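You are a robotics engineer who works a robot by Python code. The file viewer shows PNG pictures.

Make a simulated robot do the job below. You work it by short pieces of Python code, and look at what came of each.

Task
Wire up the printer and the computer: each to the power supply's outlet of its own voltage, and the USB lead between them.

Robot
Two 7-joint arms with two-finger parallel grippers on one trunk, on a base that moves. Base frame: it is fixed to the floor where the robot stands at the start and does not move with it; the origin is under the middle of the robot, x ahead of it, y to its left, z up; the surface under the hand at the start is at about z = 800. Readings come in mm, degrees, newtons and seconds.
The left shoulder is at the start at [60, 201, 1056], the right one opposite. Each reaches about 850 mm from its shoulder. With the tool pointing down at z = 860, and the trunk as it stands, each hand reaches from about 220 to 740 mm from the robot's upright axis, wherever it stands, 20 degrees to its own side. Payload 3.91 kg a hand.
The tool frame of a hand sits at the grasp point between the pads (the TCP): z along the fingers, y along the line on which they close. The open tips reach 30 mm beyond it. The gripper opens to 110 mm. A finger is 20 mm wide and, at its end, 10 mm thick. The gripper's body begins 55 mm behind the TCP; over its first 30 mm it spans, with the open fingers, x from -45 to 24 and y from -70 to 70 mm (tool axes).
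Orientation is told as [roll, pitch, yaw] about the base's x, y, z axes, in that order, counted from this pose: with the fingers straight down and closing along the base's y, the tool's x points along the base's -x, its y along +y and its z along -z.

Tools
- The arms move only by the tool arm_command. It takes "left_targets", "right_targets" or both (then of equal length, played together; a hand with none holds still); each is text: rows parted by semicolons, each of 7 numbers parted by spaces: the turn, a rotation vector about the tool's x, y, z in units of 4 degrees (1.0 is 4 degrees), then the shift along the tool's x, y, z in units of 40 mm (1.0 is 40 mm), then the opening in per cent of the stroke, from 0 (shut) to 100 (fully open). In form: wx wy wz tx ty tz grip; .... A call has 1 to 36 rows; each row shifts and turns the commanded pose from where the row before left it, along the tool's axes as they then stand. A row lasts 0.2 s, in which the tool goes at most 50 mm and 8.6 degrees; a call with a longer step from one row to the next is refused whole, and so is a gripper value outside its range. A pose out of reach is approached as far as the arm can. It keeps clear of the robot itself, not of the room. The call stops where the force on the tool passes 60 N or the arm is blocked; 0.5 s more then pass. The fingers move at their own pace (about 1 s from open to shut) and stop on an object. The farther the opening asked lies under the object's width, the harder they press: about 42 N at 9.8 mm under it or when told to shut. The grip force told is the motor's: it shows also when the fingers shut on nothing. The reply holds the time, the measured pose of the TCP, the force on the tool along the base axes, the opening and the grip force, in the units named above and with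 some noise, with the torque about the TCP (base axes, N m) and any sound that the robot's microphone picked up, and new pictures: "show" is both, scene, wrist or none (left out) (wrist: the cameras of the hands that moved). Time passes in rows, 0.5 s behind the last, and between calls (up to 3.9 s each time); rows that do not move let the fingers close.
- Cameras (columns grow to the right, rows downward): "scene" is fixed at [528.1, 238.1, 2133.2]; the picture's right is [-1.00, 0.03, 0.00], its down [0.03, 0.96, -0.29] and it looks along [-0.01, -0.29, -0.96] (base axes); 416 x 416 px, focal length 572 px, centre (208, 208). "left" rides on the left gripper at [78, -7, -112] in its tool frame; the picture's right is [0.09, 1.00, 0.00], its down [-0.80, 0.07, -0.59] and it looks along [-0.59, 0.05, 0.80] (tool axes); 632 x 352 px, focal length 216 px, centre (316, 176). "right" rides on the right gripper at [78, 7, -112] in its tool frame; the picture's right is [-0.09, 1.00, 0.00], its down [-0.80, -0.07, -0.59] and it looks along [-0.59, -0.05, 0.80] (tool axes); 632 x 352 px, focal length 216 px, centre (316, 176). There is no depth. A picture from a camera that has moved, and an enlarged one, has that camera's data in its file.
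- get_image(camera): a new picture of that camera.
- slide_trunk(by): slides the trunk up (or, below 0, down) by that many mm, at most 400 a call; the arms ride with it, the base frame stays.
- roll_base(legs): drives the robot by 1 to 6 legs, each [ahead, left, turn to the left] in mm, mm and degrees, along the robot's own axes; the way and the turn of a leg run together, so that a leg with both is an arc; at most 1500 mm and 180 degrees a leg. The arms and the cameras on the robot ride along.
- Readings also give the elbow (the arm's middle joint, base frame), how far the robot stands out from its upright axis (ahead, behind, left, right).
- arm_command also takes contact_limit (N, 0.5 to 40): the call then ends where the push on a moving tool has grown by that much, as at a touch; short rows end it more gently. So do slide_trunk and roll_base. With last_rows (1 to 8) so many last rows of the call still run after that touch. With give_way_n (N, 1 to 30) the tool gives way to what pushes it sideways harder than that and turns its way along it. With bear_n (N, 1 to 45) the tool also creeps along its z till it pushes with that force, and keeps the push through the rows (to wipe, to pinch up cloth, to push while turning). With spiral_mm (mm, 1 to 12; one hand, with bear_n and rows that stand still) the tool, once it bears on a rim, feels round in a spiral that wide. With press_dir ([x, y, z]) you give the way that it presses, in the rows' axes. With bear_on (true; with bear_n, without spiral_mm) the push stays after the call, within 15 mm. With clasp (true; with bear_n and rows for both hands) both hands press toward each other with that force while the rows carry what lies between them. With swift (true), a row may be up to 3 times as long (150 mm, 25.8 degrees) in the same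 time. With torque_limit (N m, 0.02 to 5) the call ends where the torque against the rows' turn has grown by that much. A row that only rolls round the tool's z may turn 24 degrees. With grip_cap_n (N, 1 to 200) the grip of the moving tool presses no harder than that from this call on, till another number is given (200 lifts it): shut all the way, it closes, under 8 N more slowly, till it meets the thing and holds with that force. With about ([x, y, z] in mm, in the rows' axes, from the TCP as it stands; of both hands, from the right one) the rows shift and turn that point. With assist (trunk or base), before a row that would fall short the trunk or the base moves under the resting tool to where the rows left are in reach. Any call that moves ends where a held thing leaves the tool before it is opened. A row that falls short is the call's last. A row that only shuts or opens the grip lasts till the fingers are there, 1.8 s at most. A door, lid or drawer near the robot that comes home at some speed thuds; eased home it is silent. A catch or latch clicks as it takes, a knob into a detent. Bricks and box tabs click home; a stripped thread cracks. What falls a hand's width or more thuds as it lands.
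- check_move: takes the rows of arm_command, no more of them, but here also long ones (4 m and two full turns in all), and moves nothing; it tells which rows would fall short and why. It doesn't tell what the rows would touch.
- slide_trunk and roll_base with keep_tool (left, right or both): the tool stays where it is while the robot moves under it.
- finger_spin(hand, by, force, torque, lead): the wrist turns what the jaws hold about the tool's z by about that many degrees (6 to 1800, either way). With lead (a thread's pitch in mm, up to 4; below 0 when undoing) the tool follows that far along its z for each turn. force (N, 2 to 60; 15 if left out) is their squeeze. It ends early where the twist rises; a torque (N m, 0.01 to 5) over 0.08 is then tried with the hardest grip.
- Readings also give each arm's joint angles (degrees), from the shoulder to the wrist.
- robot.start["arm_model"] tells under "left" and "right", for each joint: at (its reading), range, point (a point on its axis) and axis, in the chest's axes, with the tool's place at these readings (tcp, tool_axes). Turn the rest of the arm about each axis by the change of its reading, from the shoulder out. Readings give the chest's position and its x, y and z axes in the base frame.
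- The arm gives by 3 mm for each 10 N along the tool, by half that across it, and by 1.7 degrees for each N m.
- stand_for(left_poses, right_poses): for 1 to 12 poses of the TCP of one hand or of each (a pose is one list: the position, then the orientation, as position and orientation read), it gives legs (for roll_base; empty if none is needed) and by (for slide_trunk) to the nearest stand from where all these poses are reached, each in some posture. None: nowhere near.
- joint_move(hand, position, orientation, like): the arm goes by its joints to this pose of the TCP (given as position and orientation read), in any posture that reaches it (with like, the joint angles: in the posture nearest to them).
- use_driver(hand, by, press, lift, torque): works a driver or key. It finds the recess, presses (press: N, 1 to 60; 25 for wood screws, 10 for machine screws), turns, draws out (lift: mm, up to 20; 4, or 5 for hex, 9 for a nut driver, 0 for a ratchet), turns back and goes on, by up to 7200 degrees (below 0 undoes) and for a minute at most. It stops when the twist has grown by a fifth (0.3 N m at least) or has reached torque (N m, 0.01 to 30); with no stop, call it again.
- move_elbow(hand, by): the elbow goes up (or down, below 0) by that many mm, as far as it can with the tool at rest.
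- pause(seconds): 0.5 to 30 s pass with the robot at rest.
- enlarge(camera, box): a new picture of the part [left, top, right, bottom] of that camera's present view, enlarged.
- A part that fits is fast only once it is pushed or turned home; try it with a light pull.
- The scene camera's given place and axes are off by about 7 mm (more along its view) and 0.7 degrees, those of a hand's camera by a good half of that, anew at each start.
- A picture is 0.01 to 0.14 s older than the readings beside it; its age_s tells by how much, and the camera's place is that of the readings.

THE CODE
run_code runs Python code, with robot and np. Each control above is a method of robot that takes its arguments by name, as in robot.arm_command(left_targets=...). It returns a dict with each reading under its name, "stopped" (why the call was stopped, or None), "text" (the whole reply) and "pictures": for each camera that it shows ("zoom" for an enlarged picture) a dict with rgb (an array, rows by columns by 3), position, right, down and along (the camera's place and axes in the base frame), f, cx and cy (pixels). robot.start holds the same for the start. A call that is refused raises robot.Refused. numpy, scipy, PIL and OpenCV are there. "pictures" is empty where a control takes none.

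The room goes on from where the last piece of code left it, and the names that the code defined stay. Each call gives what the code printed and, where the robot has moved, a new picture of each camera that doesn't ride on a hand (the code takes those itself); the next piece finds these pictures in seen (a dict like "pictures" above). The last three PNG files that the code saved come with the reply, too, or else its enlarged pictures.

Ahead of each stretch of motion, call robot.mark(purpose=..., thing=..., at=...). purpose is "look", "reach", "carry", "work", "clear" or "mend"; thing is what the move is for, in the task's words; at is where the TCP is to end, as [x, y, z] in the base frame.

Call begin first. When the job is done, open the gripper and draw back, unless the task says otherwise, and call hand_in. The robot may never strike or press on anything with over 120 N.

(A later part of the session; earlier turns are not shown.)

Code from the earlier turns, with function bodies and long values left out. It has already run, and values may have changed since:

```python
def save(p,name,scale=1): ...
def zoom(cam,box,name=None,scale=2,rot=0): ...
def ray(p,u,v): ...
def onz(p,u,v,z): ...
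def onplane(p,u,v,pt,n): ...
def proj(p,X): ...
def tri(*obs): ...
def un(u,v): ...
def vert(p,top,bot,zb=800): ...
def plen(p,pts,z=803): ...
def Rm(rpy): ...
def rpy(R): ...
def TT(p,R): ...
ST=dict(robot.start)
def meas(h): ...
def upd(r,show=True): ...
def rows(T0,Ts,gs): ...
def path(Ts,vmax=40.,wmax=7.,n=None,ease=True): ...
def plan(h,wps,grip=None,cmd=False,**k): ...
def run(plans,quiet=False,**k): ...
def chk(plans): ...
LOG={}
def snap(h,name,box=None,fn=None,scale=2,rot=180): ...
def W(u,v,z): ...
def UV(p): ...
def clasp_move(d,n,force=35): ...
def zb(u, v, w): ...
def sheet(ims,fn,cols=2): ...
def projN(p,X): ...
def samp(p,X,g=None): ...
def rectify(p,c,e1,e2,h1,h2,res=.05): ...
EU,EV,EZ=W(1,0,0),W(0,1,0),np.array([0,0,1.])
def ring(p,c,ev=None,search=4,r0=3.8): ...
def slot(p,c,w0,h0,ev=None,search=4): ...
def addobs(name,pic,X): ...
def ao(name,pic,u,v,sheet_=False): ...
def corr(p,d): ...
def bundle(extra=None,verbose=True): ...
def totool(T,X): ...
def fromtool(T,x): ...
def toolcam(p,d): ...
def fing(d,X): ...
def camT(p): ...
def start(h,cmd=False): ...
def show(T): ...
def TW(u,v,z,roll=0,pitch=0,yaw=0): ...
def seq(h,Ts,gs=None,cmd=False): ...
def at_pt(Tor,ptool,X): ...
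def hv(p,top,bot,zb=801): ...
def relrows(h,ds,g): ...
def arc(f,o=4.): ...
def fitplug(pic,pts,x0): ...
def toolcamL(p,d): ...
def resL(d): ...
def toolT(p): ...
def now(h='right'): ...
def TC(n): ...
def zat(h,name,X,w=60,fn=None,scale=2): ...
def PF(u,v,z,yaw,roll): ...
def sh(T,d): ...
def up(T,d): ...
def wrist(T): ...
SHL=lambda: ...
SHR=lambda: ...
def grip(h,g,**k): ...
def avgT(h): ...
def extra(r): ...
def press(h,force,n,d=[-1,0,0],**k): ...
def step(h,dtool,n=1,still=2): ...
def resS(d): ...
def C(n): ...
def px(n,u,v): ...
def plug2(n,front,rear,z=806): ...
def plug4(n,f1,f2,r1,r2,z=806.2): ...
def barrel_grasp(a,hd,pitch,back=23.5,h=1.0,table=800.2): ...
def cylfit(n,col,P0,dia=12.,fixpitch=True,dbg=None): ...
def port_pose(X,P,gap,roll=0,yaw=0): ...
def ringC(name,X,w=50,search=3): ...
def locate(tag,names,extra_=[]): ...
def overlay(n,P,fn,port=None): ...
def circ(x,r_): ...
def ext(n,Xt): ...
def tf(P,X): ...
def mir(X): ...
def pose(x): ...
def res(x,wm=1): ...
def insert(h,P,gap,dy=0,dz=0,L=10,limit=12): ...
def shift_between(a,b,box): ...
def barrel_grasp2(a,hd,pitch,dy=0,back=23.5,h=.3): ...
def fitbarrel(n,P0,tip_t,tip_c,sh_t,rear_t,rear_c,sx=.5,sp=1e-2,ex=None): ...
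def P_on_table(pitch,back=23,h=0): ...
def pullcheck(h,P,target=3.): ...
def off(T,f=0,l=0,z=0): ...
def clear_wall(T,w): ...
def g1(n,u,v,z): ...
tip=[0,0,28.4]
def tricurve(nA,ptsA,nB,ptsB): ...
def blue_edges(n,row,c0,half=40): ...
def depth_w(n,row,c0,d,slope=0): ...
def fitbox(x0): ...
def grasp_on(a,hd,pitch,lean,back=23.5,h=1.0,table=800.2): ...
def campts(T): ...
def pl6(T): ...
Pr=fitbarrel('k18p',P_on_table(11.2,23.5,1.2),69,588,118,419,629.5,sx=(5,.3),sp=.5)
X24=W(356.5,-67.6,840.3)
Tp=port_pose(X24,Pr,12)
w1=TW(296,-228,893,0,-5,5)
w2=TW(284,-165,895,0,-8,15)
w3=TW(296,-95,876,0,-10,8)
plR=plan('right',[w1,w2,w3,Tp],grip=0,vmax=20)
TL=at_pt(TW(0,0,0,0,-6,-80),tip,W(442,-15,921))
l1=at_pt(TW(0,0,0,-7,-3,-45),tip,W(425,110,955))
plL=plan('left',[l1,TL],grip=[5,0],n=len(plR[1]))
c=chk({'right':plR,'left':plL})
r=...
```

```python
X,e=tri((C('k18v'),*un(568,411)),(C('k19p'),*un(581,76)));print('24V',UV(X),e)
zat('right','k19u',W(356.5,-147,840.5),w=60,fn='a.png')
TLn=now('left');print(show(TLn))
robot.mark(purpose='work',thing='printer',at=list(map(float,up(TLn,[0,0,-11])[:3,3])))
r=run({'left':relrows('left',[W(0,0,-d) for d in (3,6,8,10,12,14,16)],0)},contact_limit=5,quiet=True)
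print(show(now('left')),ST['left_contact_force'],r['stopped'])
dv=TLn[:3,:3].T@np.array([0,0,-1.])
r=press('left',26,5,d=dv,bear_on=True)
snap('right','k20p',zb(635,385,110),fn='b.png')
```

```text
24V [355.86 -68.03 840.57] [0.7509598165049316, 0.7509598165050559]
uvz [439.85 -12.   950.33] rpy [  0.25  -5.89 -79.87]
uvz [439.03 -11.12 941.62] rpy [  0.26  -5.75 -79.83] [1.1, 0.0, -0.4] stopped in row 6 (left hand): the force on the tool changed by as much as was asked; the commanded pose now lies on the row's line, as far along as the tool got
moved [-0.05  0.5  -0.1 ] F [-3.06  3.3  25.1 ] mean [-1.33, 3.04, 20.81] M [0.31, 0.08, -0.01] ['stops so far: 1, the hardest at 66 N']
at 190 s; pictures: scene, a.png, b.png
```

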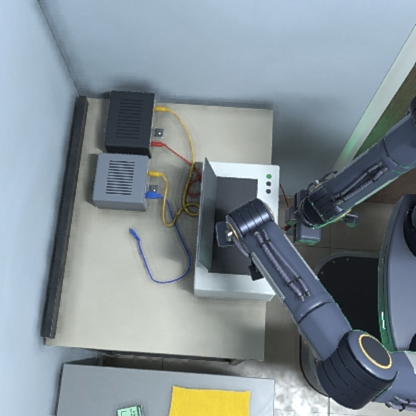

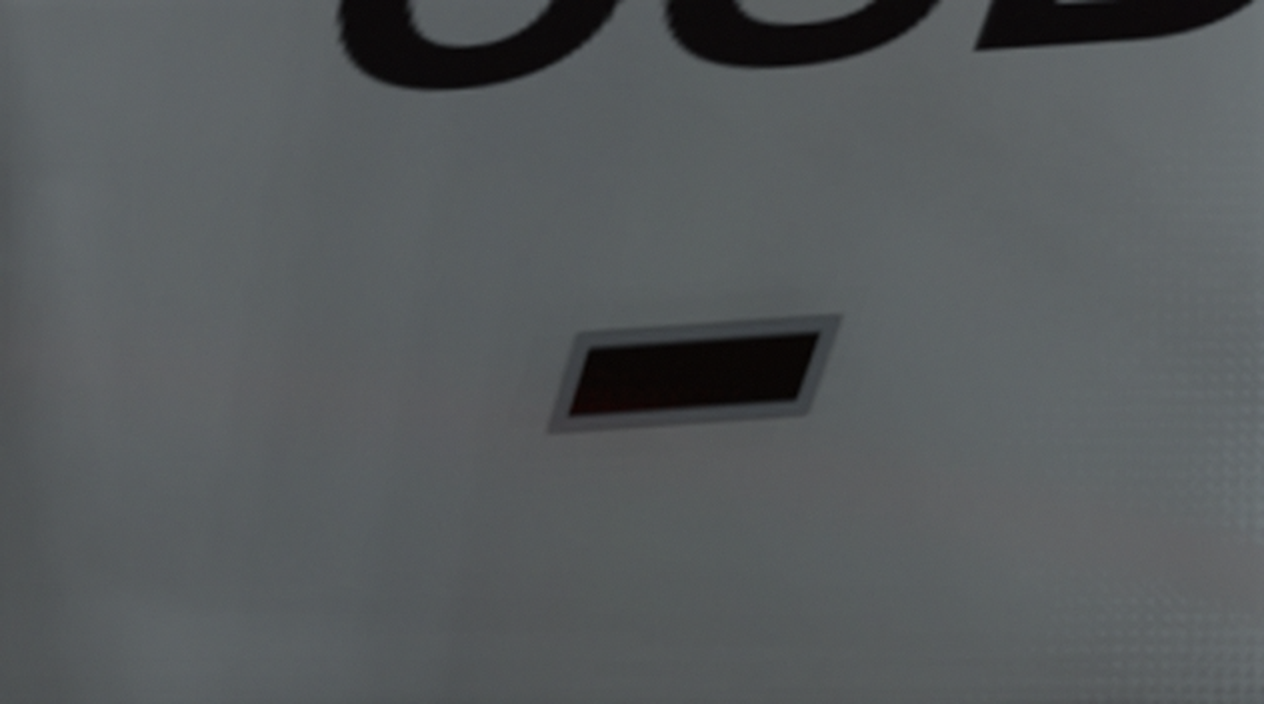

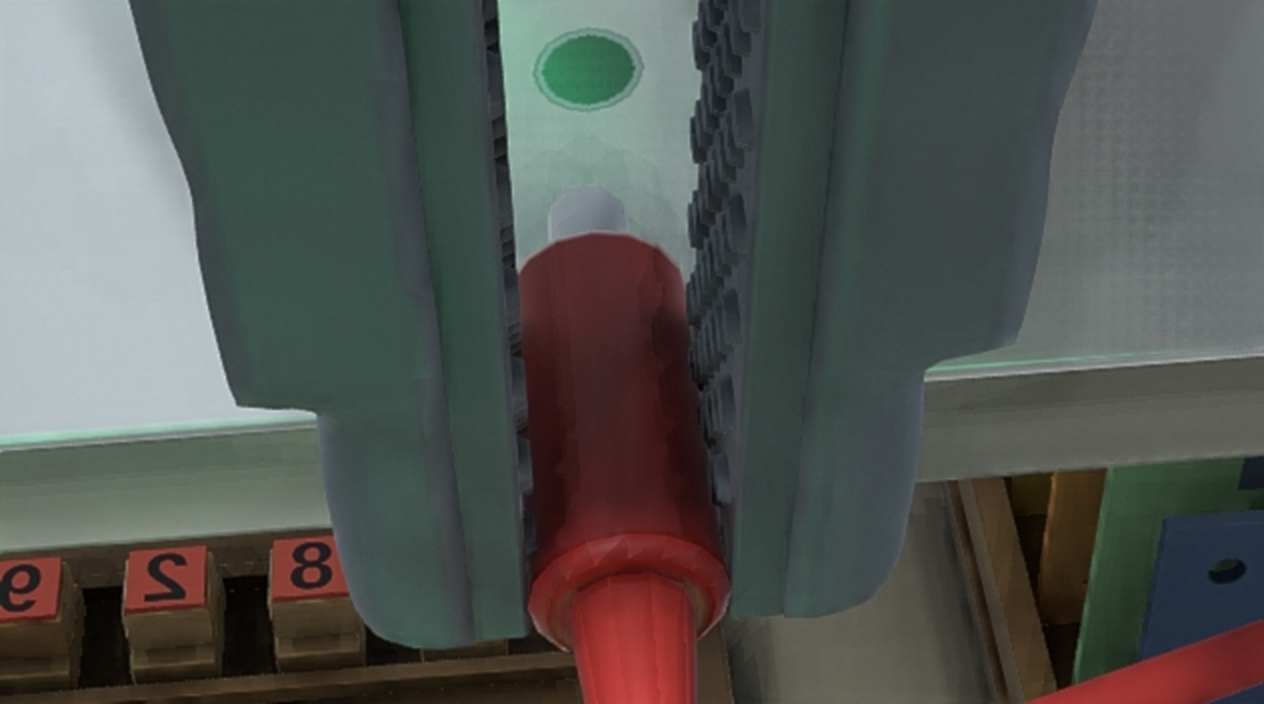

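```python
Xu,e=tri((C('k18u'),*un(631,396)),(C('k19u'),*un(694,374)));print('USB',UV(Xu),e)
def offs(n,uv,P,z=840.3,uface=356.0):
    T=toolT(LOG[n]);p=C(n);PP=T@P
    a=totool(PP,onz(p,*un(*uv),z));b=totool(PP,onplane(p,*un(*uv),W(uface,0,0),EU));print('by z',a,UV(fromtool(PP,a)),'by u',b,UV(fromtool(PP,b)),show(T),'axis',UV(PP[:3,0]));return a,b
_=offs('k20p',(588,69),Pr);_=offs('k19p',(581,76),Pr)
for k in range(4):
    snap('right','_t',zb(635,385,110));_=offs('_t',(588,69),Pr)
```

```text
USB [ 354.91 -148.54  841.16] [0.8916828505876533, 0.8916828505876311]
by z [24.12 -1.21 -0.67] [354.73 -68.57 840.3 ] by u [25.39 -1.27 -1.75] [356.   -68.64 839.23] uvz [311.18 -66.98 865.96] rpy [ -0.16 -11.29   0.19] axis [ 1. -0. -0.]
by z [23.91 -0.66 -1.12] [355.05 -68.19 840.3 ] by u [24.86 -0.7  -1.93] [356.   -68.24 839.49] uvz [311.68 -67.1  866.37] rpy [ -0.13 -11.36   0.11] axis [ 1. -0.  0.]
by z [24.12 -1.21 -0.67] [354.73 -68.57 840.3 ] by u [25.39 -1.27 -1.75] [356.   -68.64 839.23] uvz [311.18 -66.98 865.96] rpy [ -0.16 -11.29   0.19] axis [ 1. -0. -0.]
by z [24.12 -1.21 -0.67] [354.73 -68.57 840.3 ] by u [25.39 -1.27 -1.75] [356.   -68.64 839.23] uvz [311.18 -66.98 865.96] rpy [ -0.16 -11.29   0.19] axis [ 1. -0. -0.]
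by z [24.12 -1.21 -0.67] [354.73 -68.57 840.3 ] by u [25.39 -1.27 -1.75] [356.   -68.64 839.23] uvz [311.18 -66.98 865.96] rpy [ -0.16 -11.29   0.19] axis [ 1. -0. -0.]
by z [24.12 -1.21 -0.67] [354.73 -68.57 840.3 ] by u [25.39 -1.27 -1.75] [356.   -68.64 839.23] uvz [311.18 -66.98 865.96] rpy [ -0.16 -11.29   0.19] axis [ 1. -0. -0.]
at 190 s; pictures: 587_zoom.png, 588_zoom.png, 589_zoom.png
```

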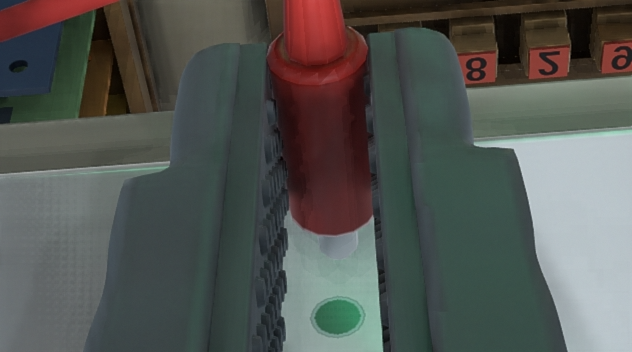

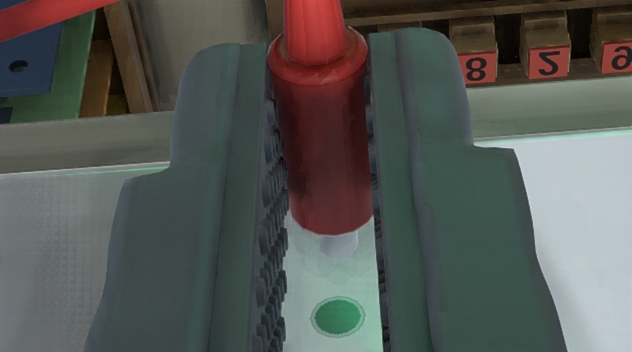

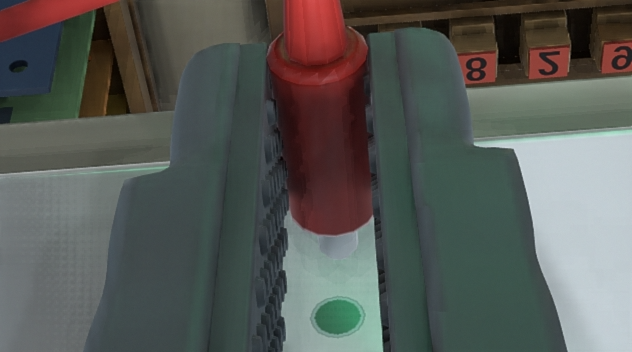

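```python
T0=now('right');robot.mark(purpose='work',thing='24 V lead, printer end',at=list(map(float,sh(T0,Pr[:3,0]*24)[:3,3])))
r=insert('right',Pr,14.2,dy=-1.2,dz=-0.9,L=10,limit=14)
print(ST['left_contact_force'])
snap('right','k21p',zb(635,385,110),fn='b.png')
```

```text
moved [24.06 -2.2  -0.5 ] F [-12.75  -0.23   2.1 ] w 10.4 ['heard: snap', 'stops so far: 1, the hardest at 66 N']
[0.8, 3.2, 25.1]
at 192 s; pictures: scene, b.png
```

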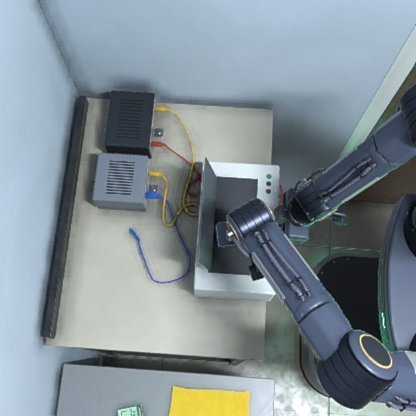

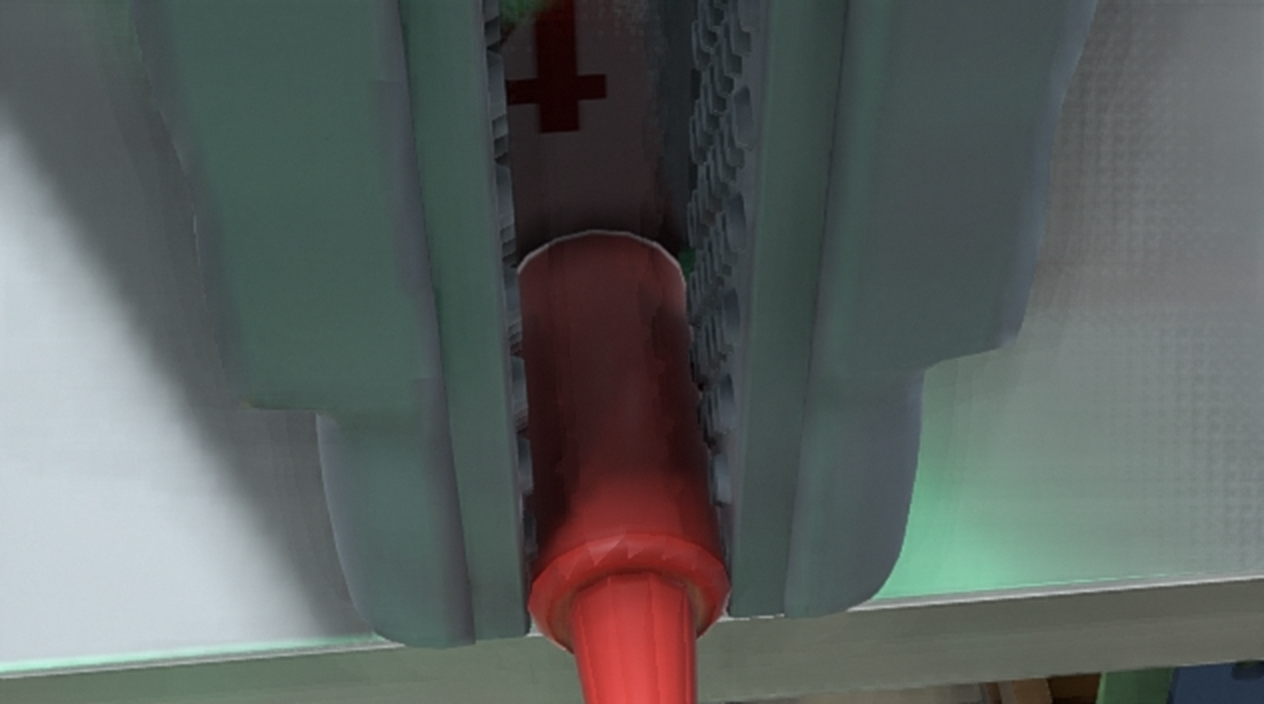

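```python
f=pullcheck('right',Pr,3.0)
snap('right','k22p',zb(635,385,110),fn='b.png')
```

```text
moved [-0.4  -0.04 -0.2 ] F [ 1.05 -0.39  1.  ] mean [ 0.56 -0.62  0.35] ['stops so far: 1, the hardest at 66 N']
moved [ 0.   0.  -0.1] F [ 4.75 -0.2  -2.1 ] mean [ 4.36 -0.54 -2.23] ['stops so far: 1, the hardest at 66 N']
pull 4.381089239383161
at 195 s; pictures: scene, b.png
```

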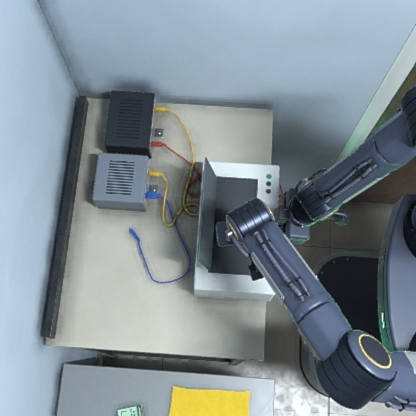

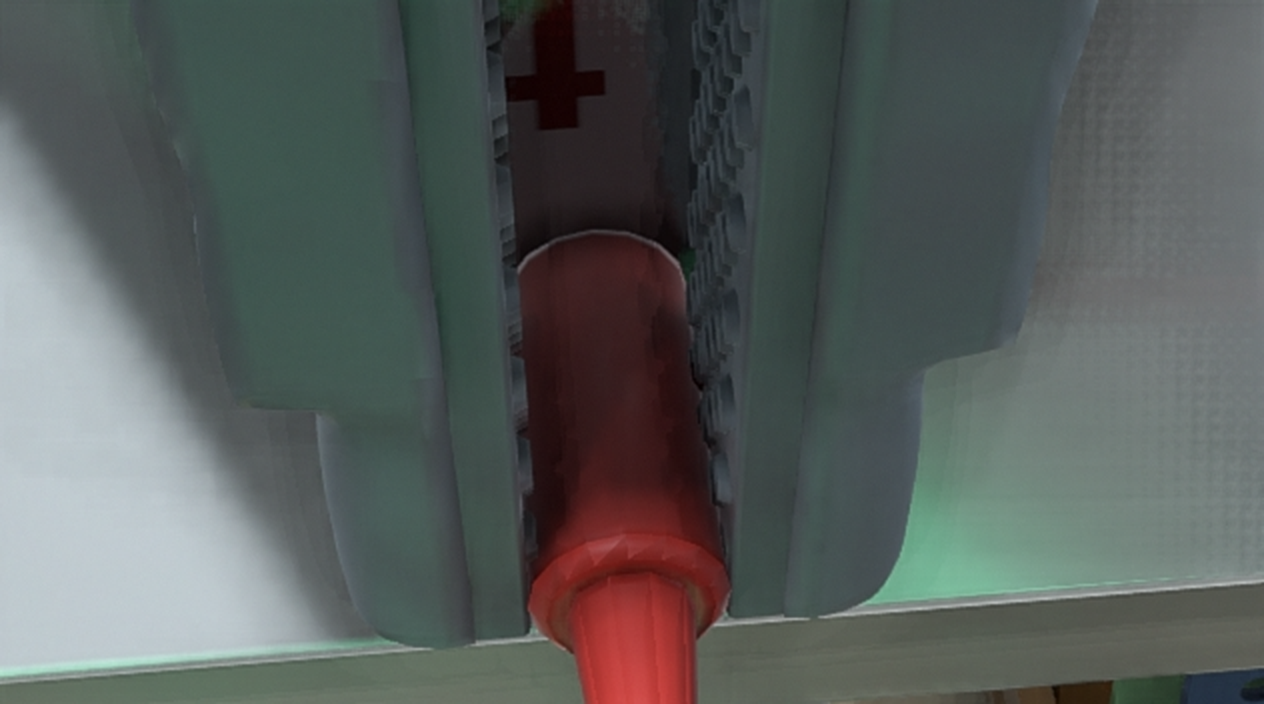

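```python
T0=now('right');TL0=now('left')
a0=sh(T0,Pr[:3,0]*1.2)
r1_=up(a0,[-6,0,30]);r2_=TW(325,-70,985,0,-8,0);r3_=TW(400,-75,1065,8,-8,-5)
_,TsR,gR=plan('right',[r1_,r2_,r3_],grip=22,vmax=32)
TsR=[a0,a0]+list(TsR);gR=np.full(len(TsR),22.)
l0=up(TL0,[0,0,22]);l1=TW(445,70,985,0,-6,-78);l2=TW(478,140,985,0,-8,-75)
_,TsL,gL=plan('left',[l0,l1,l2],grip=[4,12,15],n=len(TsR)-2)
TsL=[TL0,TL0]+list(TsL);gL=np.r_[0,0,gL]
pls={'right':(T0,TsR,gR),'left':(TL0,TsL,gL)}
c=chk(pls)
if 'every row' in c['text']:
    robot.mark(purpose='clear',thing='24 V lead, printer end',at=list(map(float,r3_[:3,3])))
    r=run(pls)
    print(show(now('right')),show(now('left')))
    snap('right','k23',fn='a.png');snap('scene','k23s',[110,110,310,310],fn='c.png',scale=2)
```

```text
every row is in reach
t 198.4 stopped: None
  left [490.4, 87.6, 972.8] [-0.1, -8.0, -81.6] F [0.2, 0.2, 0.4] M [0.03, -0.01, -0.05] w 16.2 0.1 elb [280.6, 331.4, 1266.3]
  right [391.6, -118.2, 1064.6] [8.2, -7.7, -10.8] F [0.6, -0.2, -0.6] M [0.0, -0.04, 0.01] w 24.4 0.1 elb [70.5, -200.4, 1376.5]
uvz [ 400.85  -76.47 1063.24] rpy [ 8.09 -7.67 -4.7 ] uvz [478.56 138.06 971.51] rpy [ -0.17  -7.99 -75.53]
at 198 s; pictures: scene, a.png, c.png
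```

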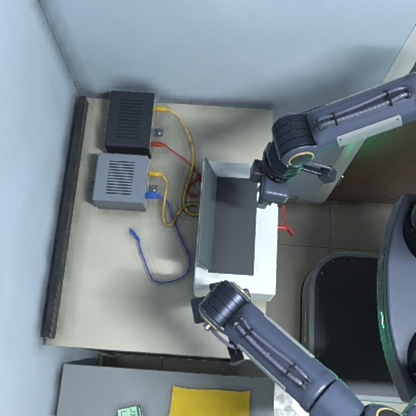

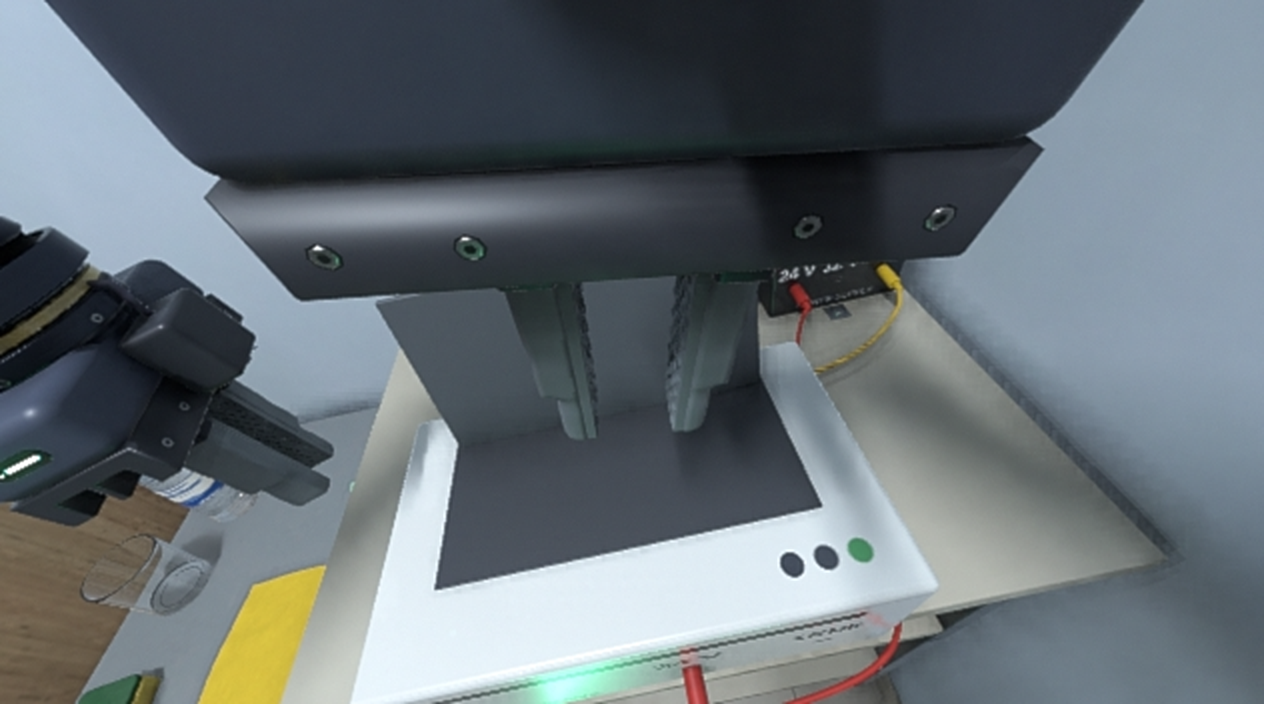

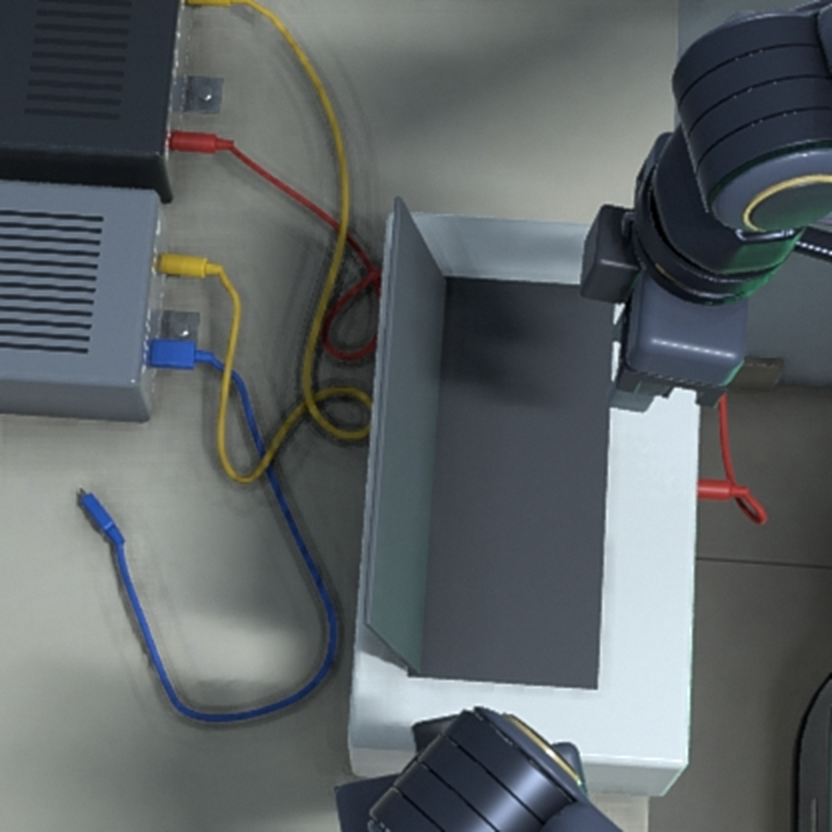

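```python
snap('scene','k23b',[115,215,165,265],fn='c.png',scale=2)
print('k13 plug',[g1('k13',*a,812) for a in [(489,580),(577,558)]],'relief',g1('k13',450,605,806.5),'cable',[g1('k13',*a,803) for a in [(400,603),(300,607),(200,625),(100,648)]])
robot.mark(purpose='reach',thing='USB lead, small plug',at=list(map(float,W(593,138,971))))
r=robot.roll_base(legs=[[117,0,0]]);upd(r);print(extra(r),ST['robot x, y, heading'])
print(show(now('right')),show(now('left')))
snap('left','k24l',fn='a.png');zat('right','k24r',W(675,-20,805),w=80,fn='b.png')
```

```text
k13 plug [array([684.8, -24.2, 812. ]), array([698.5, -45.2, 812. ])] relief [677.1 -15.  806.5] cable [array([673.6,   1.5, 803. ]), array([663.1,  29. , 803. ]), array([650.1,  52.4, 803. ]), array([636.9,  73.2, 803. ])]
t 200.0 stopped: None
  left [606.4, 74.7, 972.0] [-0.2, -8.0, -81.6] F [0.2, 0.3, 0.3] M [0.02, 0.01, 0.01] w 16.2 0.1 elb [394.6, 321.9, 1270.4]
  right [510.3, -129.9, 1063.8] [8.2, -7.6, -10.8] F [-1.1, 0.6, 0.9] M [0.01, 0.01, -0.01] w 24.4 0.2 elb [189.7, -208.2, 1372.9]
['stops so far: 1, the hardest at 66 N'] [59.7, 68.5, -6.1]
uvz [ 518.61  -74.96 1063.93] rpy [ 8.08 -7.6  -4.77] uvz [596.64 139.32 971.65] rpy [ -0.27  -7.9  -75.6 ]
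at 200 s; pictures: scene, c.png, a.png, b.png
```

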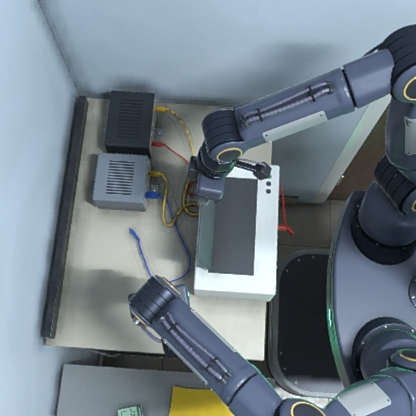

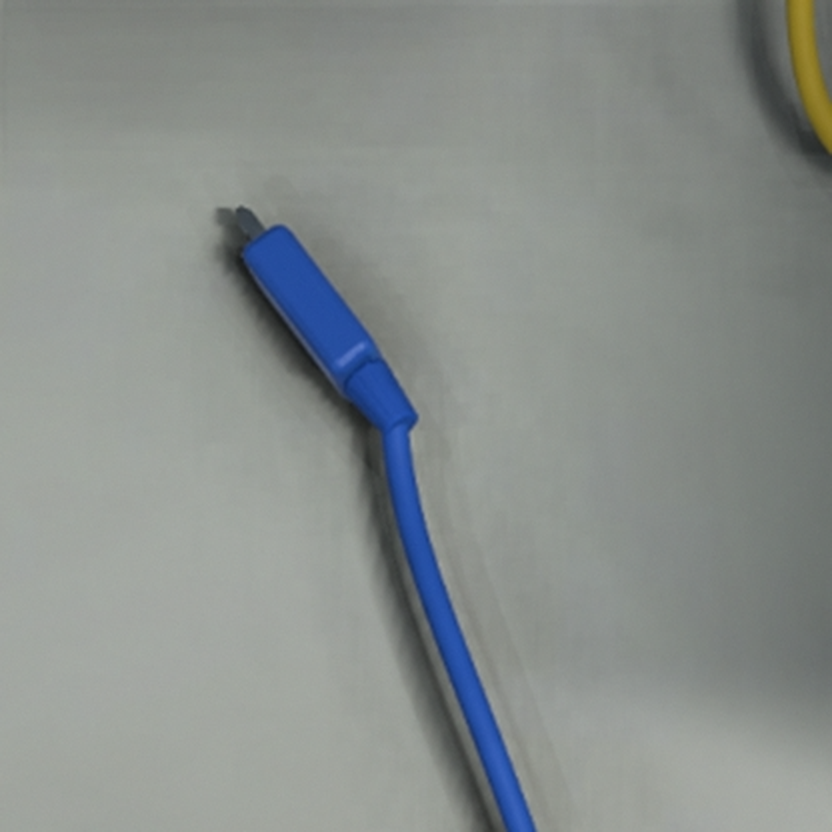

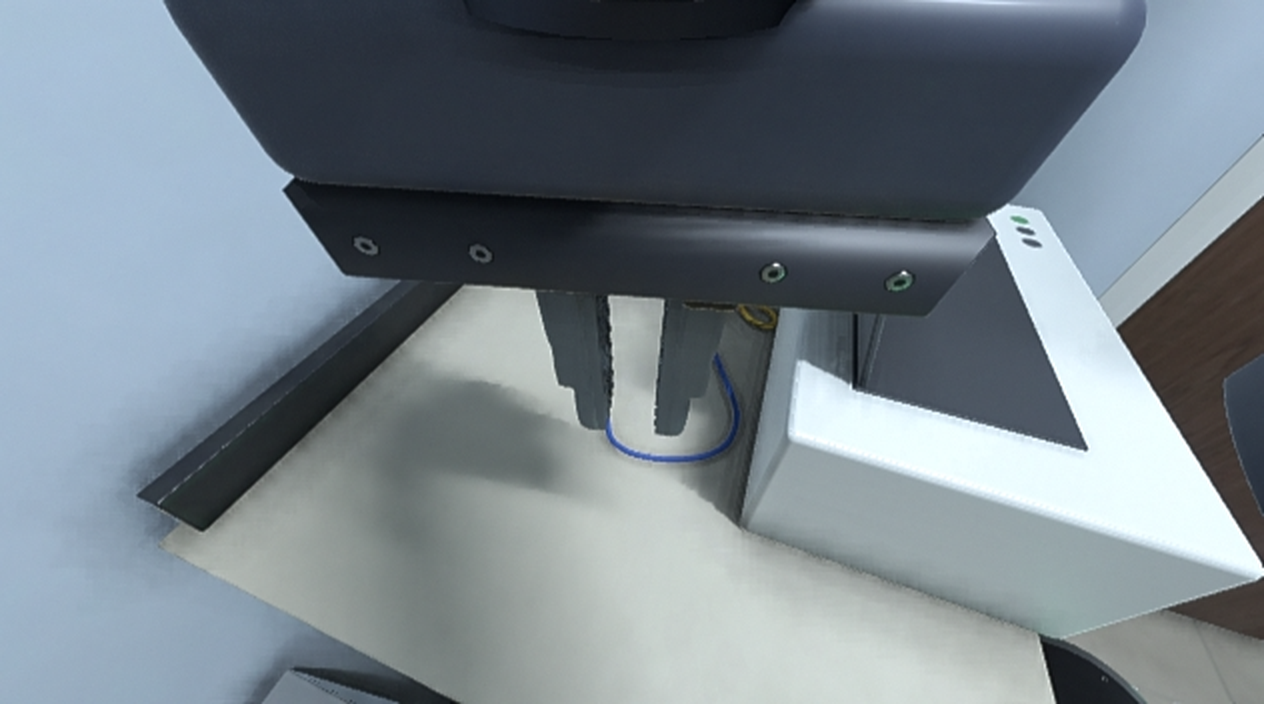

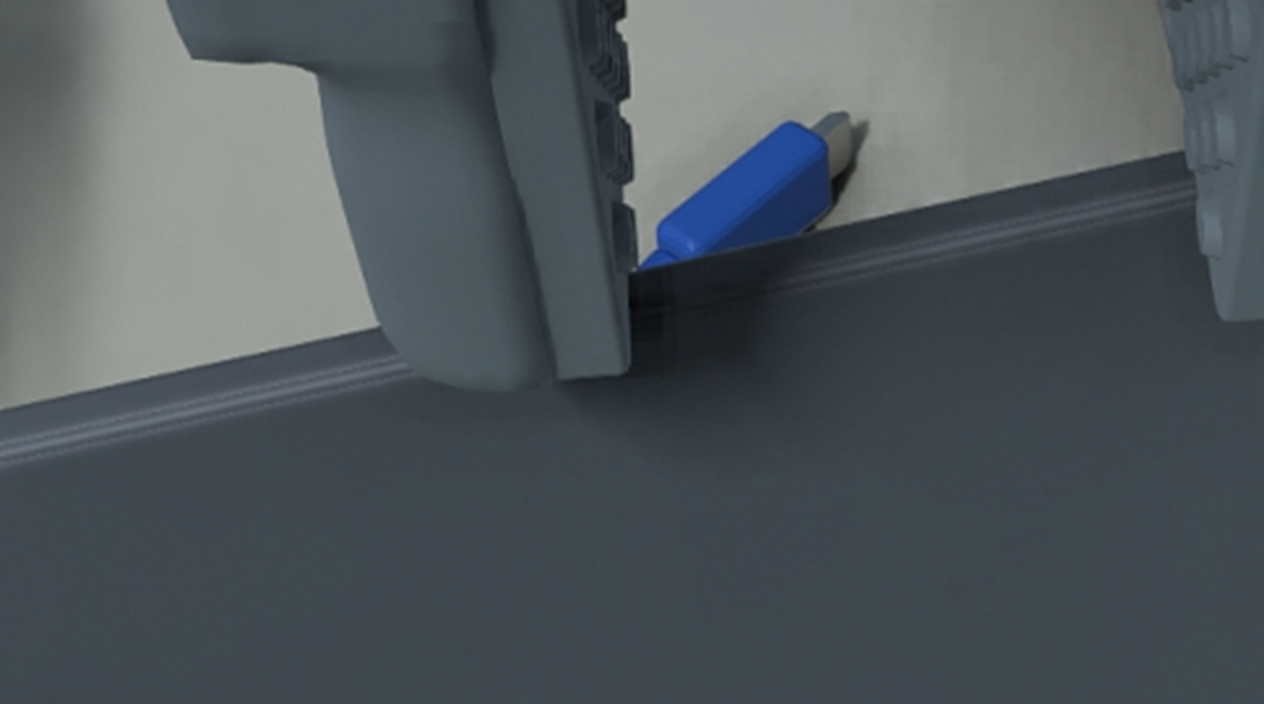

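```python
q=tricurve('k23b',[(398,440),(405,495),(425,565),(455,650),(490,750)],'k13',[(450,605),(400,603),(350,604),(300,607),(250,614),(200,625),(100,648)])
print(plug2('k23b',(265,238),(358,362),z=812))
TLg=at_pt(TW(0,0,0,0,-6,-72),tip,W(674,-2,801.5));TLh=sh(TLg,[0,0,-20])
l1=TW(655,45,915,0,-7,-73)
pl=plan('left',[l1,TLh],grip=14,vmax=28)
c=chk({'left':pl})
if 'every row' in c['text']:
    robot.mark(purpose='reach',thing='USB lead',at=list(map(float,TLh[:3,3])))
    r=run({'left':pl})
    print(show(now('left')))
    snap('left','k25z',zb(635,430,130),fn='b.png')
```

```text
(398, 440) [673.  -18.7 818.6] 0.01
(405, 495) [671.4 -11.1 817.2] 0.02
(425, 565) [667.5  -0.9 818.1] 0.0
(455, 650) [661.8  11.5 819.9] 0.0
(490, 750) [655.6  25.3 819.1] 0.01
(array([695.95, -48.77, 812.  ]), -49.0, 23.1)
every row is in reach
t 202.6 stopped: None
  left [667.7, -69.0, 851.3] [0.0, -6.0, -78.2] F [0.9, 0.1, 0.0] M [0.01, -0.02, -0.01] w 16.2 0.1 elb [453.5, 170.9, 1142.4]
  right [509.0, -131.1, 1064.4] [8.3, -7.7, -10.8] F [0.7, 0.2, 0.0] M [-0.04, 0.03, 0.03] w 24.4 0.0 elb [183.5, -212.6, 1376.3]
uvz [672.22   1.8  849.28] rpy [  0.01  -6.13 -72.16]
at 203 s; pictures: scene, b.png
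```

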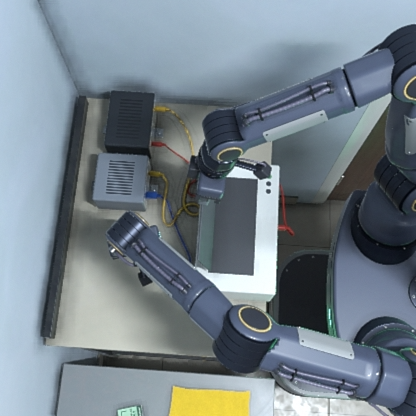

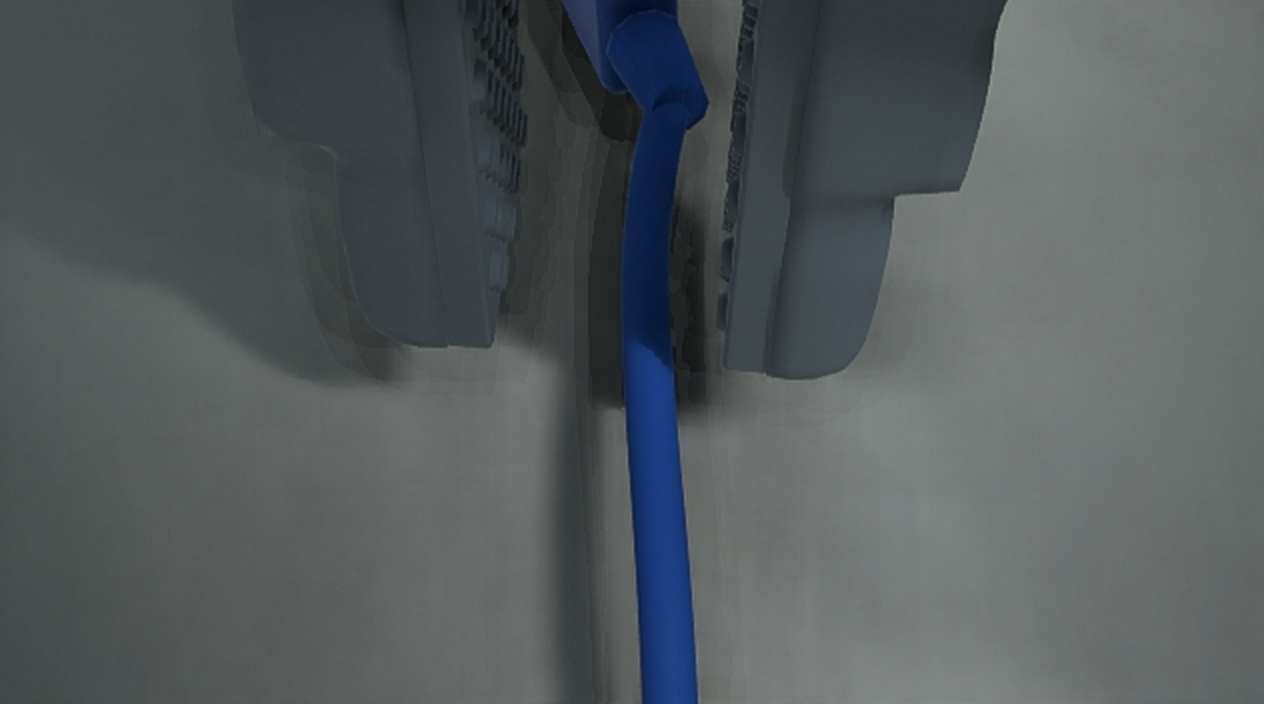

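```python
q=tricurve('k25z',[(668,112),(650,200),(647,300),(653,450),(668,690)],'k13',[(455,605),(400,603),(350,604),(300,607),(250,614),(200,625),(100,648)])
X,e=tri((C('k25z'),*un(683,108)),(C('k13'),*un(449,606)));print('relief end',UV(X),e)
T=toolT(LOG['k25z'])
for a in q: print(totool(T,W(*a)).round(1))
print(totool(T,X))
```

```text
(668, 112) [676.  -20.3 813.9] 0.35
(650, 200) [675.1 -13.6 810.2] 0.0
(647, 300) [671.1  -3.  812. ] 0.0
(653, 450) [665.   10.7 814.1] 0.01
(668, 690) [656.7  28.  814.9] 0.01
relief end [674.64 -19.97 815.7 ] [0.1994497595919186, 0.19944975959212122]
[-18.3  -3.2  37.5]
[-11.3  -2.   40.5]
[-0.2 -2.6 37.5]
[14.3 -4.2 33.8]
[33.2 -6.7 31.1]
[-17.75  -4.38  35.68]
at 203 s; pictures: none, as the robot has not moved
```

```python
T=now('left');Xc=fromtool(T,[-6,-2.5,39]);print(UV(Xc))
TLg=at_pt(TW(0,0,0,0,-6,-68.5),[0,0,21],Xc);print(show(TLg),UV(fromtool(TLg,[9.7,0,28.4])))
robot.mark(purpose='reach',thing='USB lead',at=list(map(float,TLg[:3,3])))
r=run({'left':plan('left',[sh(TLg,[0,0,-8]),TLg],grip=12,vmax=8)},quiet=True)
grip('left',0)
snap('left','k26z',zb(635,400,130),fn='b.png')
zat('right','k26r',W(685,-25,812),w=70,fn='a.png')
```

```text
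[672.95  -8.61 811.14]
uvz [672.15  -6.57 832.02] rpy [  0.   -6.  -68.5] [669.7   -0.35 802.77]
left w 1.8 gf 42.1 F [0.2, 0.2, -0.2] None
at 205 s; pictures: scene, b.png, a.png
```

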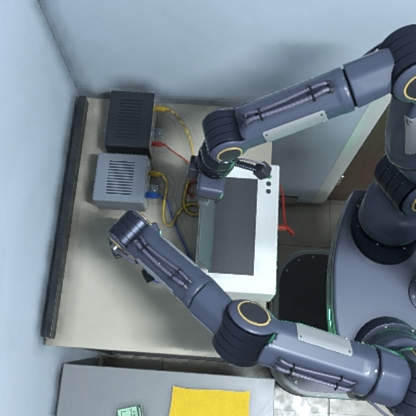

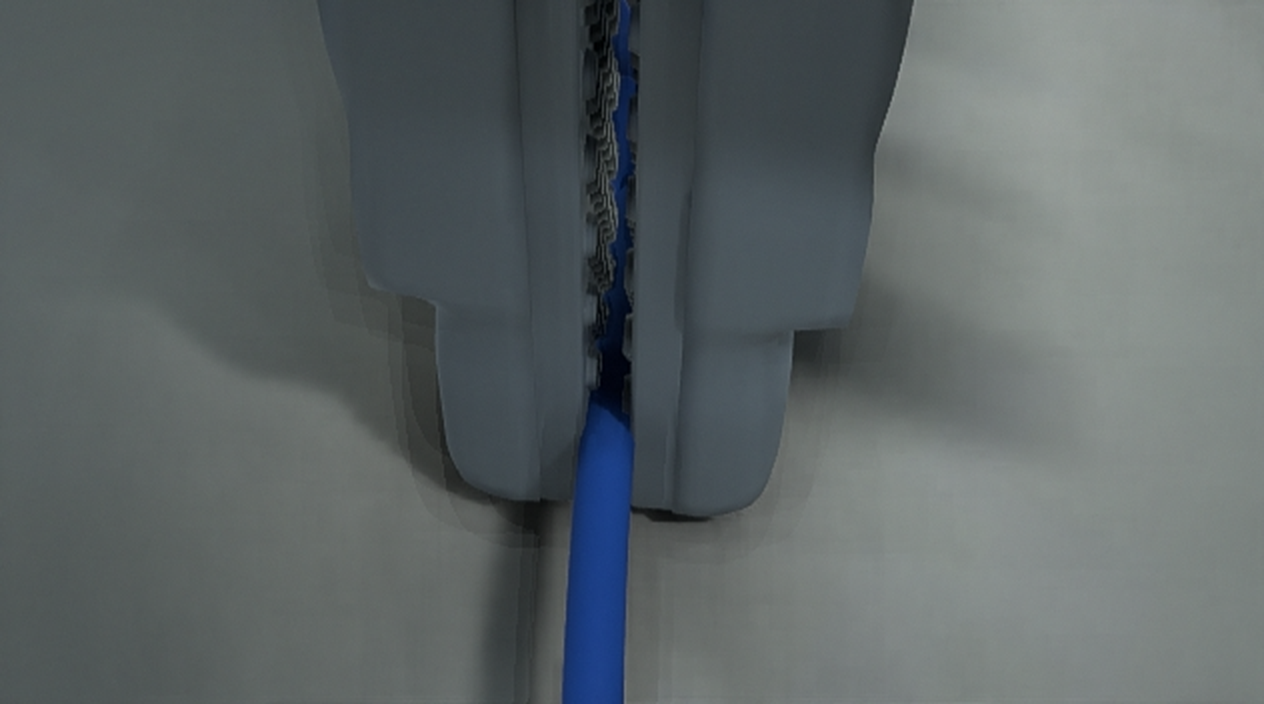

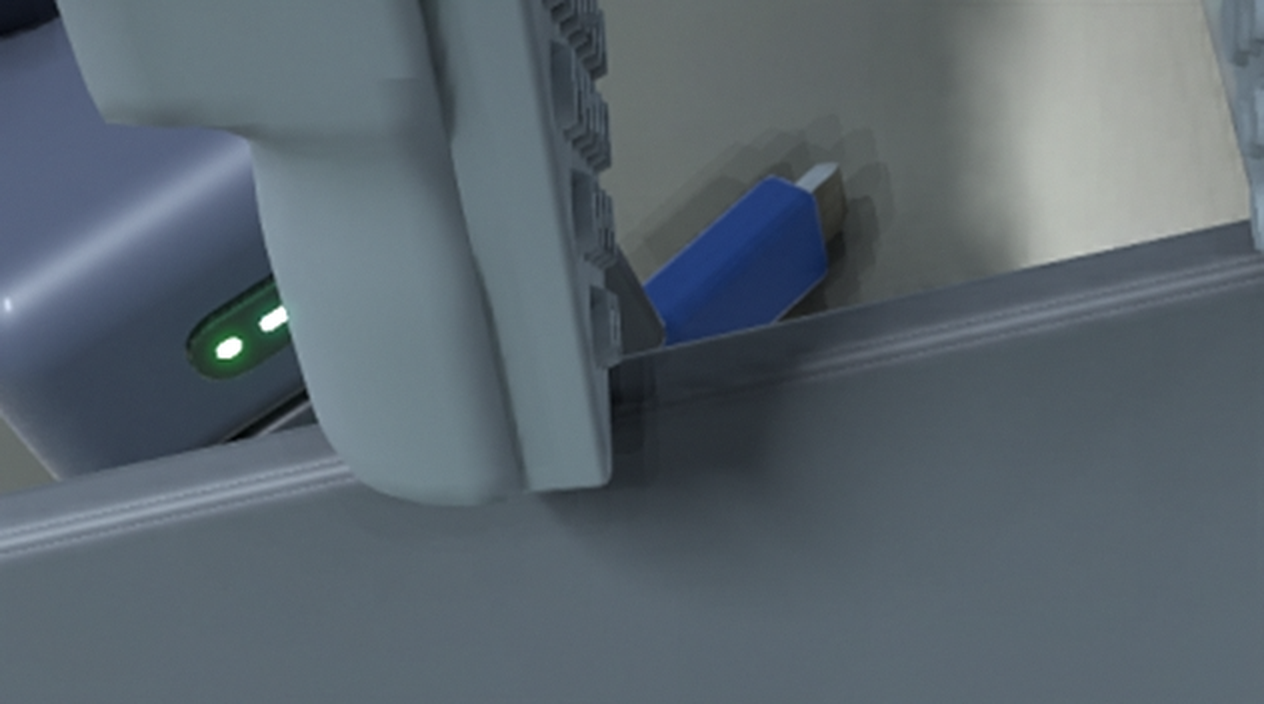

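```python
TLh=at_pt(TW(0,0,0,-48,-22,-12),[0,0,21],W(672,55,895))
l1=at_pt(TW(0,0,0,-8,-9,-60),[0,0,21],W(672,5,855))
Xp=W(706,48,888)
TRp=at_pt(TW(0,0,0,30,-6,-10),[0,0,21+42],Xp)
r1_=TW(595,-62,1050,14,-7,-6)
plL=plan('left',[l1,TLh],grip=0,vmax=22,wmax=6.5);n=len(plL[1])
plR=plan('right',[r1_,TRp],grip=22,n=n);print(n,show(TRp),show(TLh))
pls={'left':plL,'right':plR}
c=chk(pls)
if 'every row' in c['text']:
    robot.mark(purpose='carry',thing='USB lead, small plug',at=list(map(float,TLh[:3,3])))
    r=run(pls)
    print(show(now('left')),show(now('right')))
    snap('right','k27',fn='a.png');zat('right','k27z',Xp,w=110,fn='b.png');zat('scene','k27s',Xp,w=50,fn='c.png')
```

```text
13 uvz [694.91  17.97 942.26] rpy [ 30.  -6. -10.] uvz [670.1   71.36 908.03] rpy [-48. -22. -12.]
every row is in reach
t 207.8 stopped: None
  left [674.2, 1.9, 910.2] [-48.1, -22.0, -17.7] F [-0.2, 0.2, 0.0] M [0.0, -0.01, 0.02] w 1.8 42.3 elb [451.2, 366.5, 1134.3]
  right [694.0, -54.0, 941.9] [29.8, -5.8, -15.9] F [-0.1, -0.1, -0.3] M [0.0, 0.03, 0.02] w 24.4 0.1 elb [364.4, -193.2, 1253.8]
uvz [670.59  73.02 909.9 ] rpy [-48.16 -21.99 -11.66] uvz [694.43  19.73 941.43] rpy [29.66 -5.82 -9.7 ]
at 208 s; pictures: scene, a.png, b.png, c.png
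```

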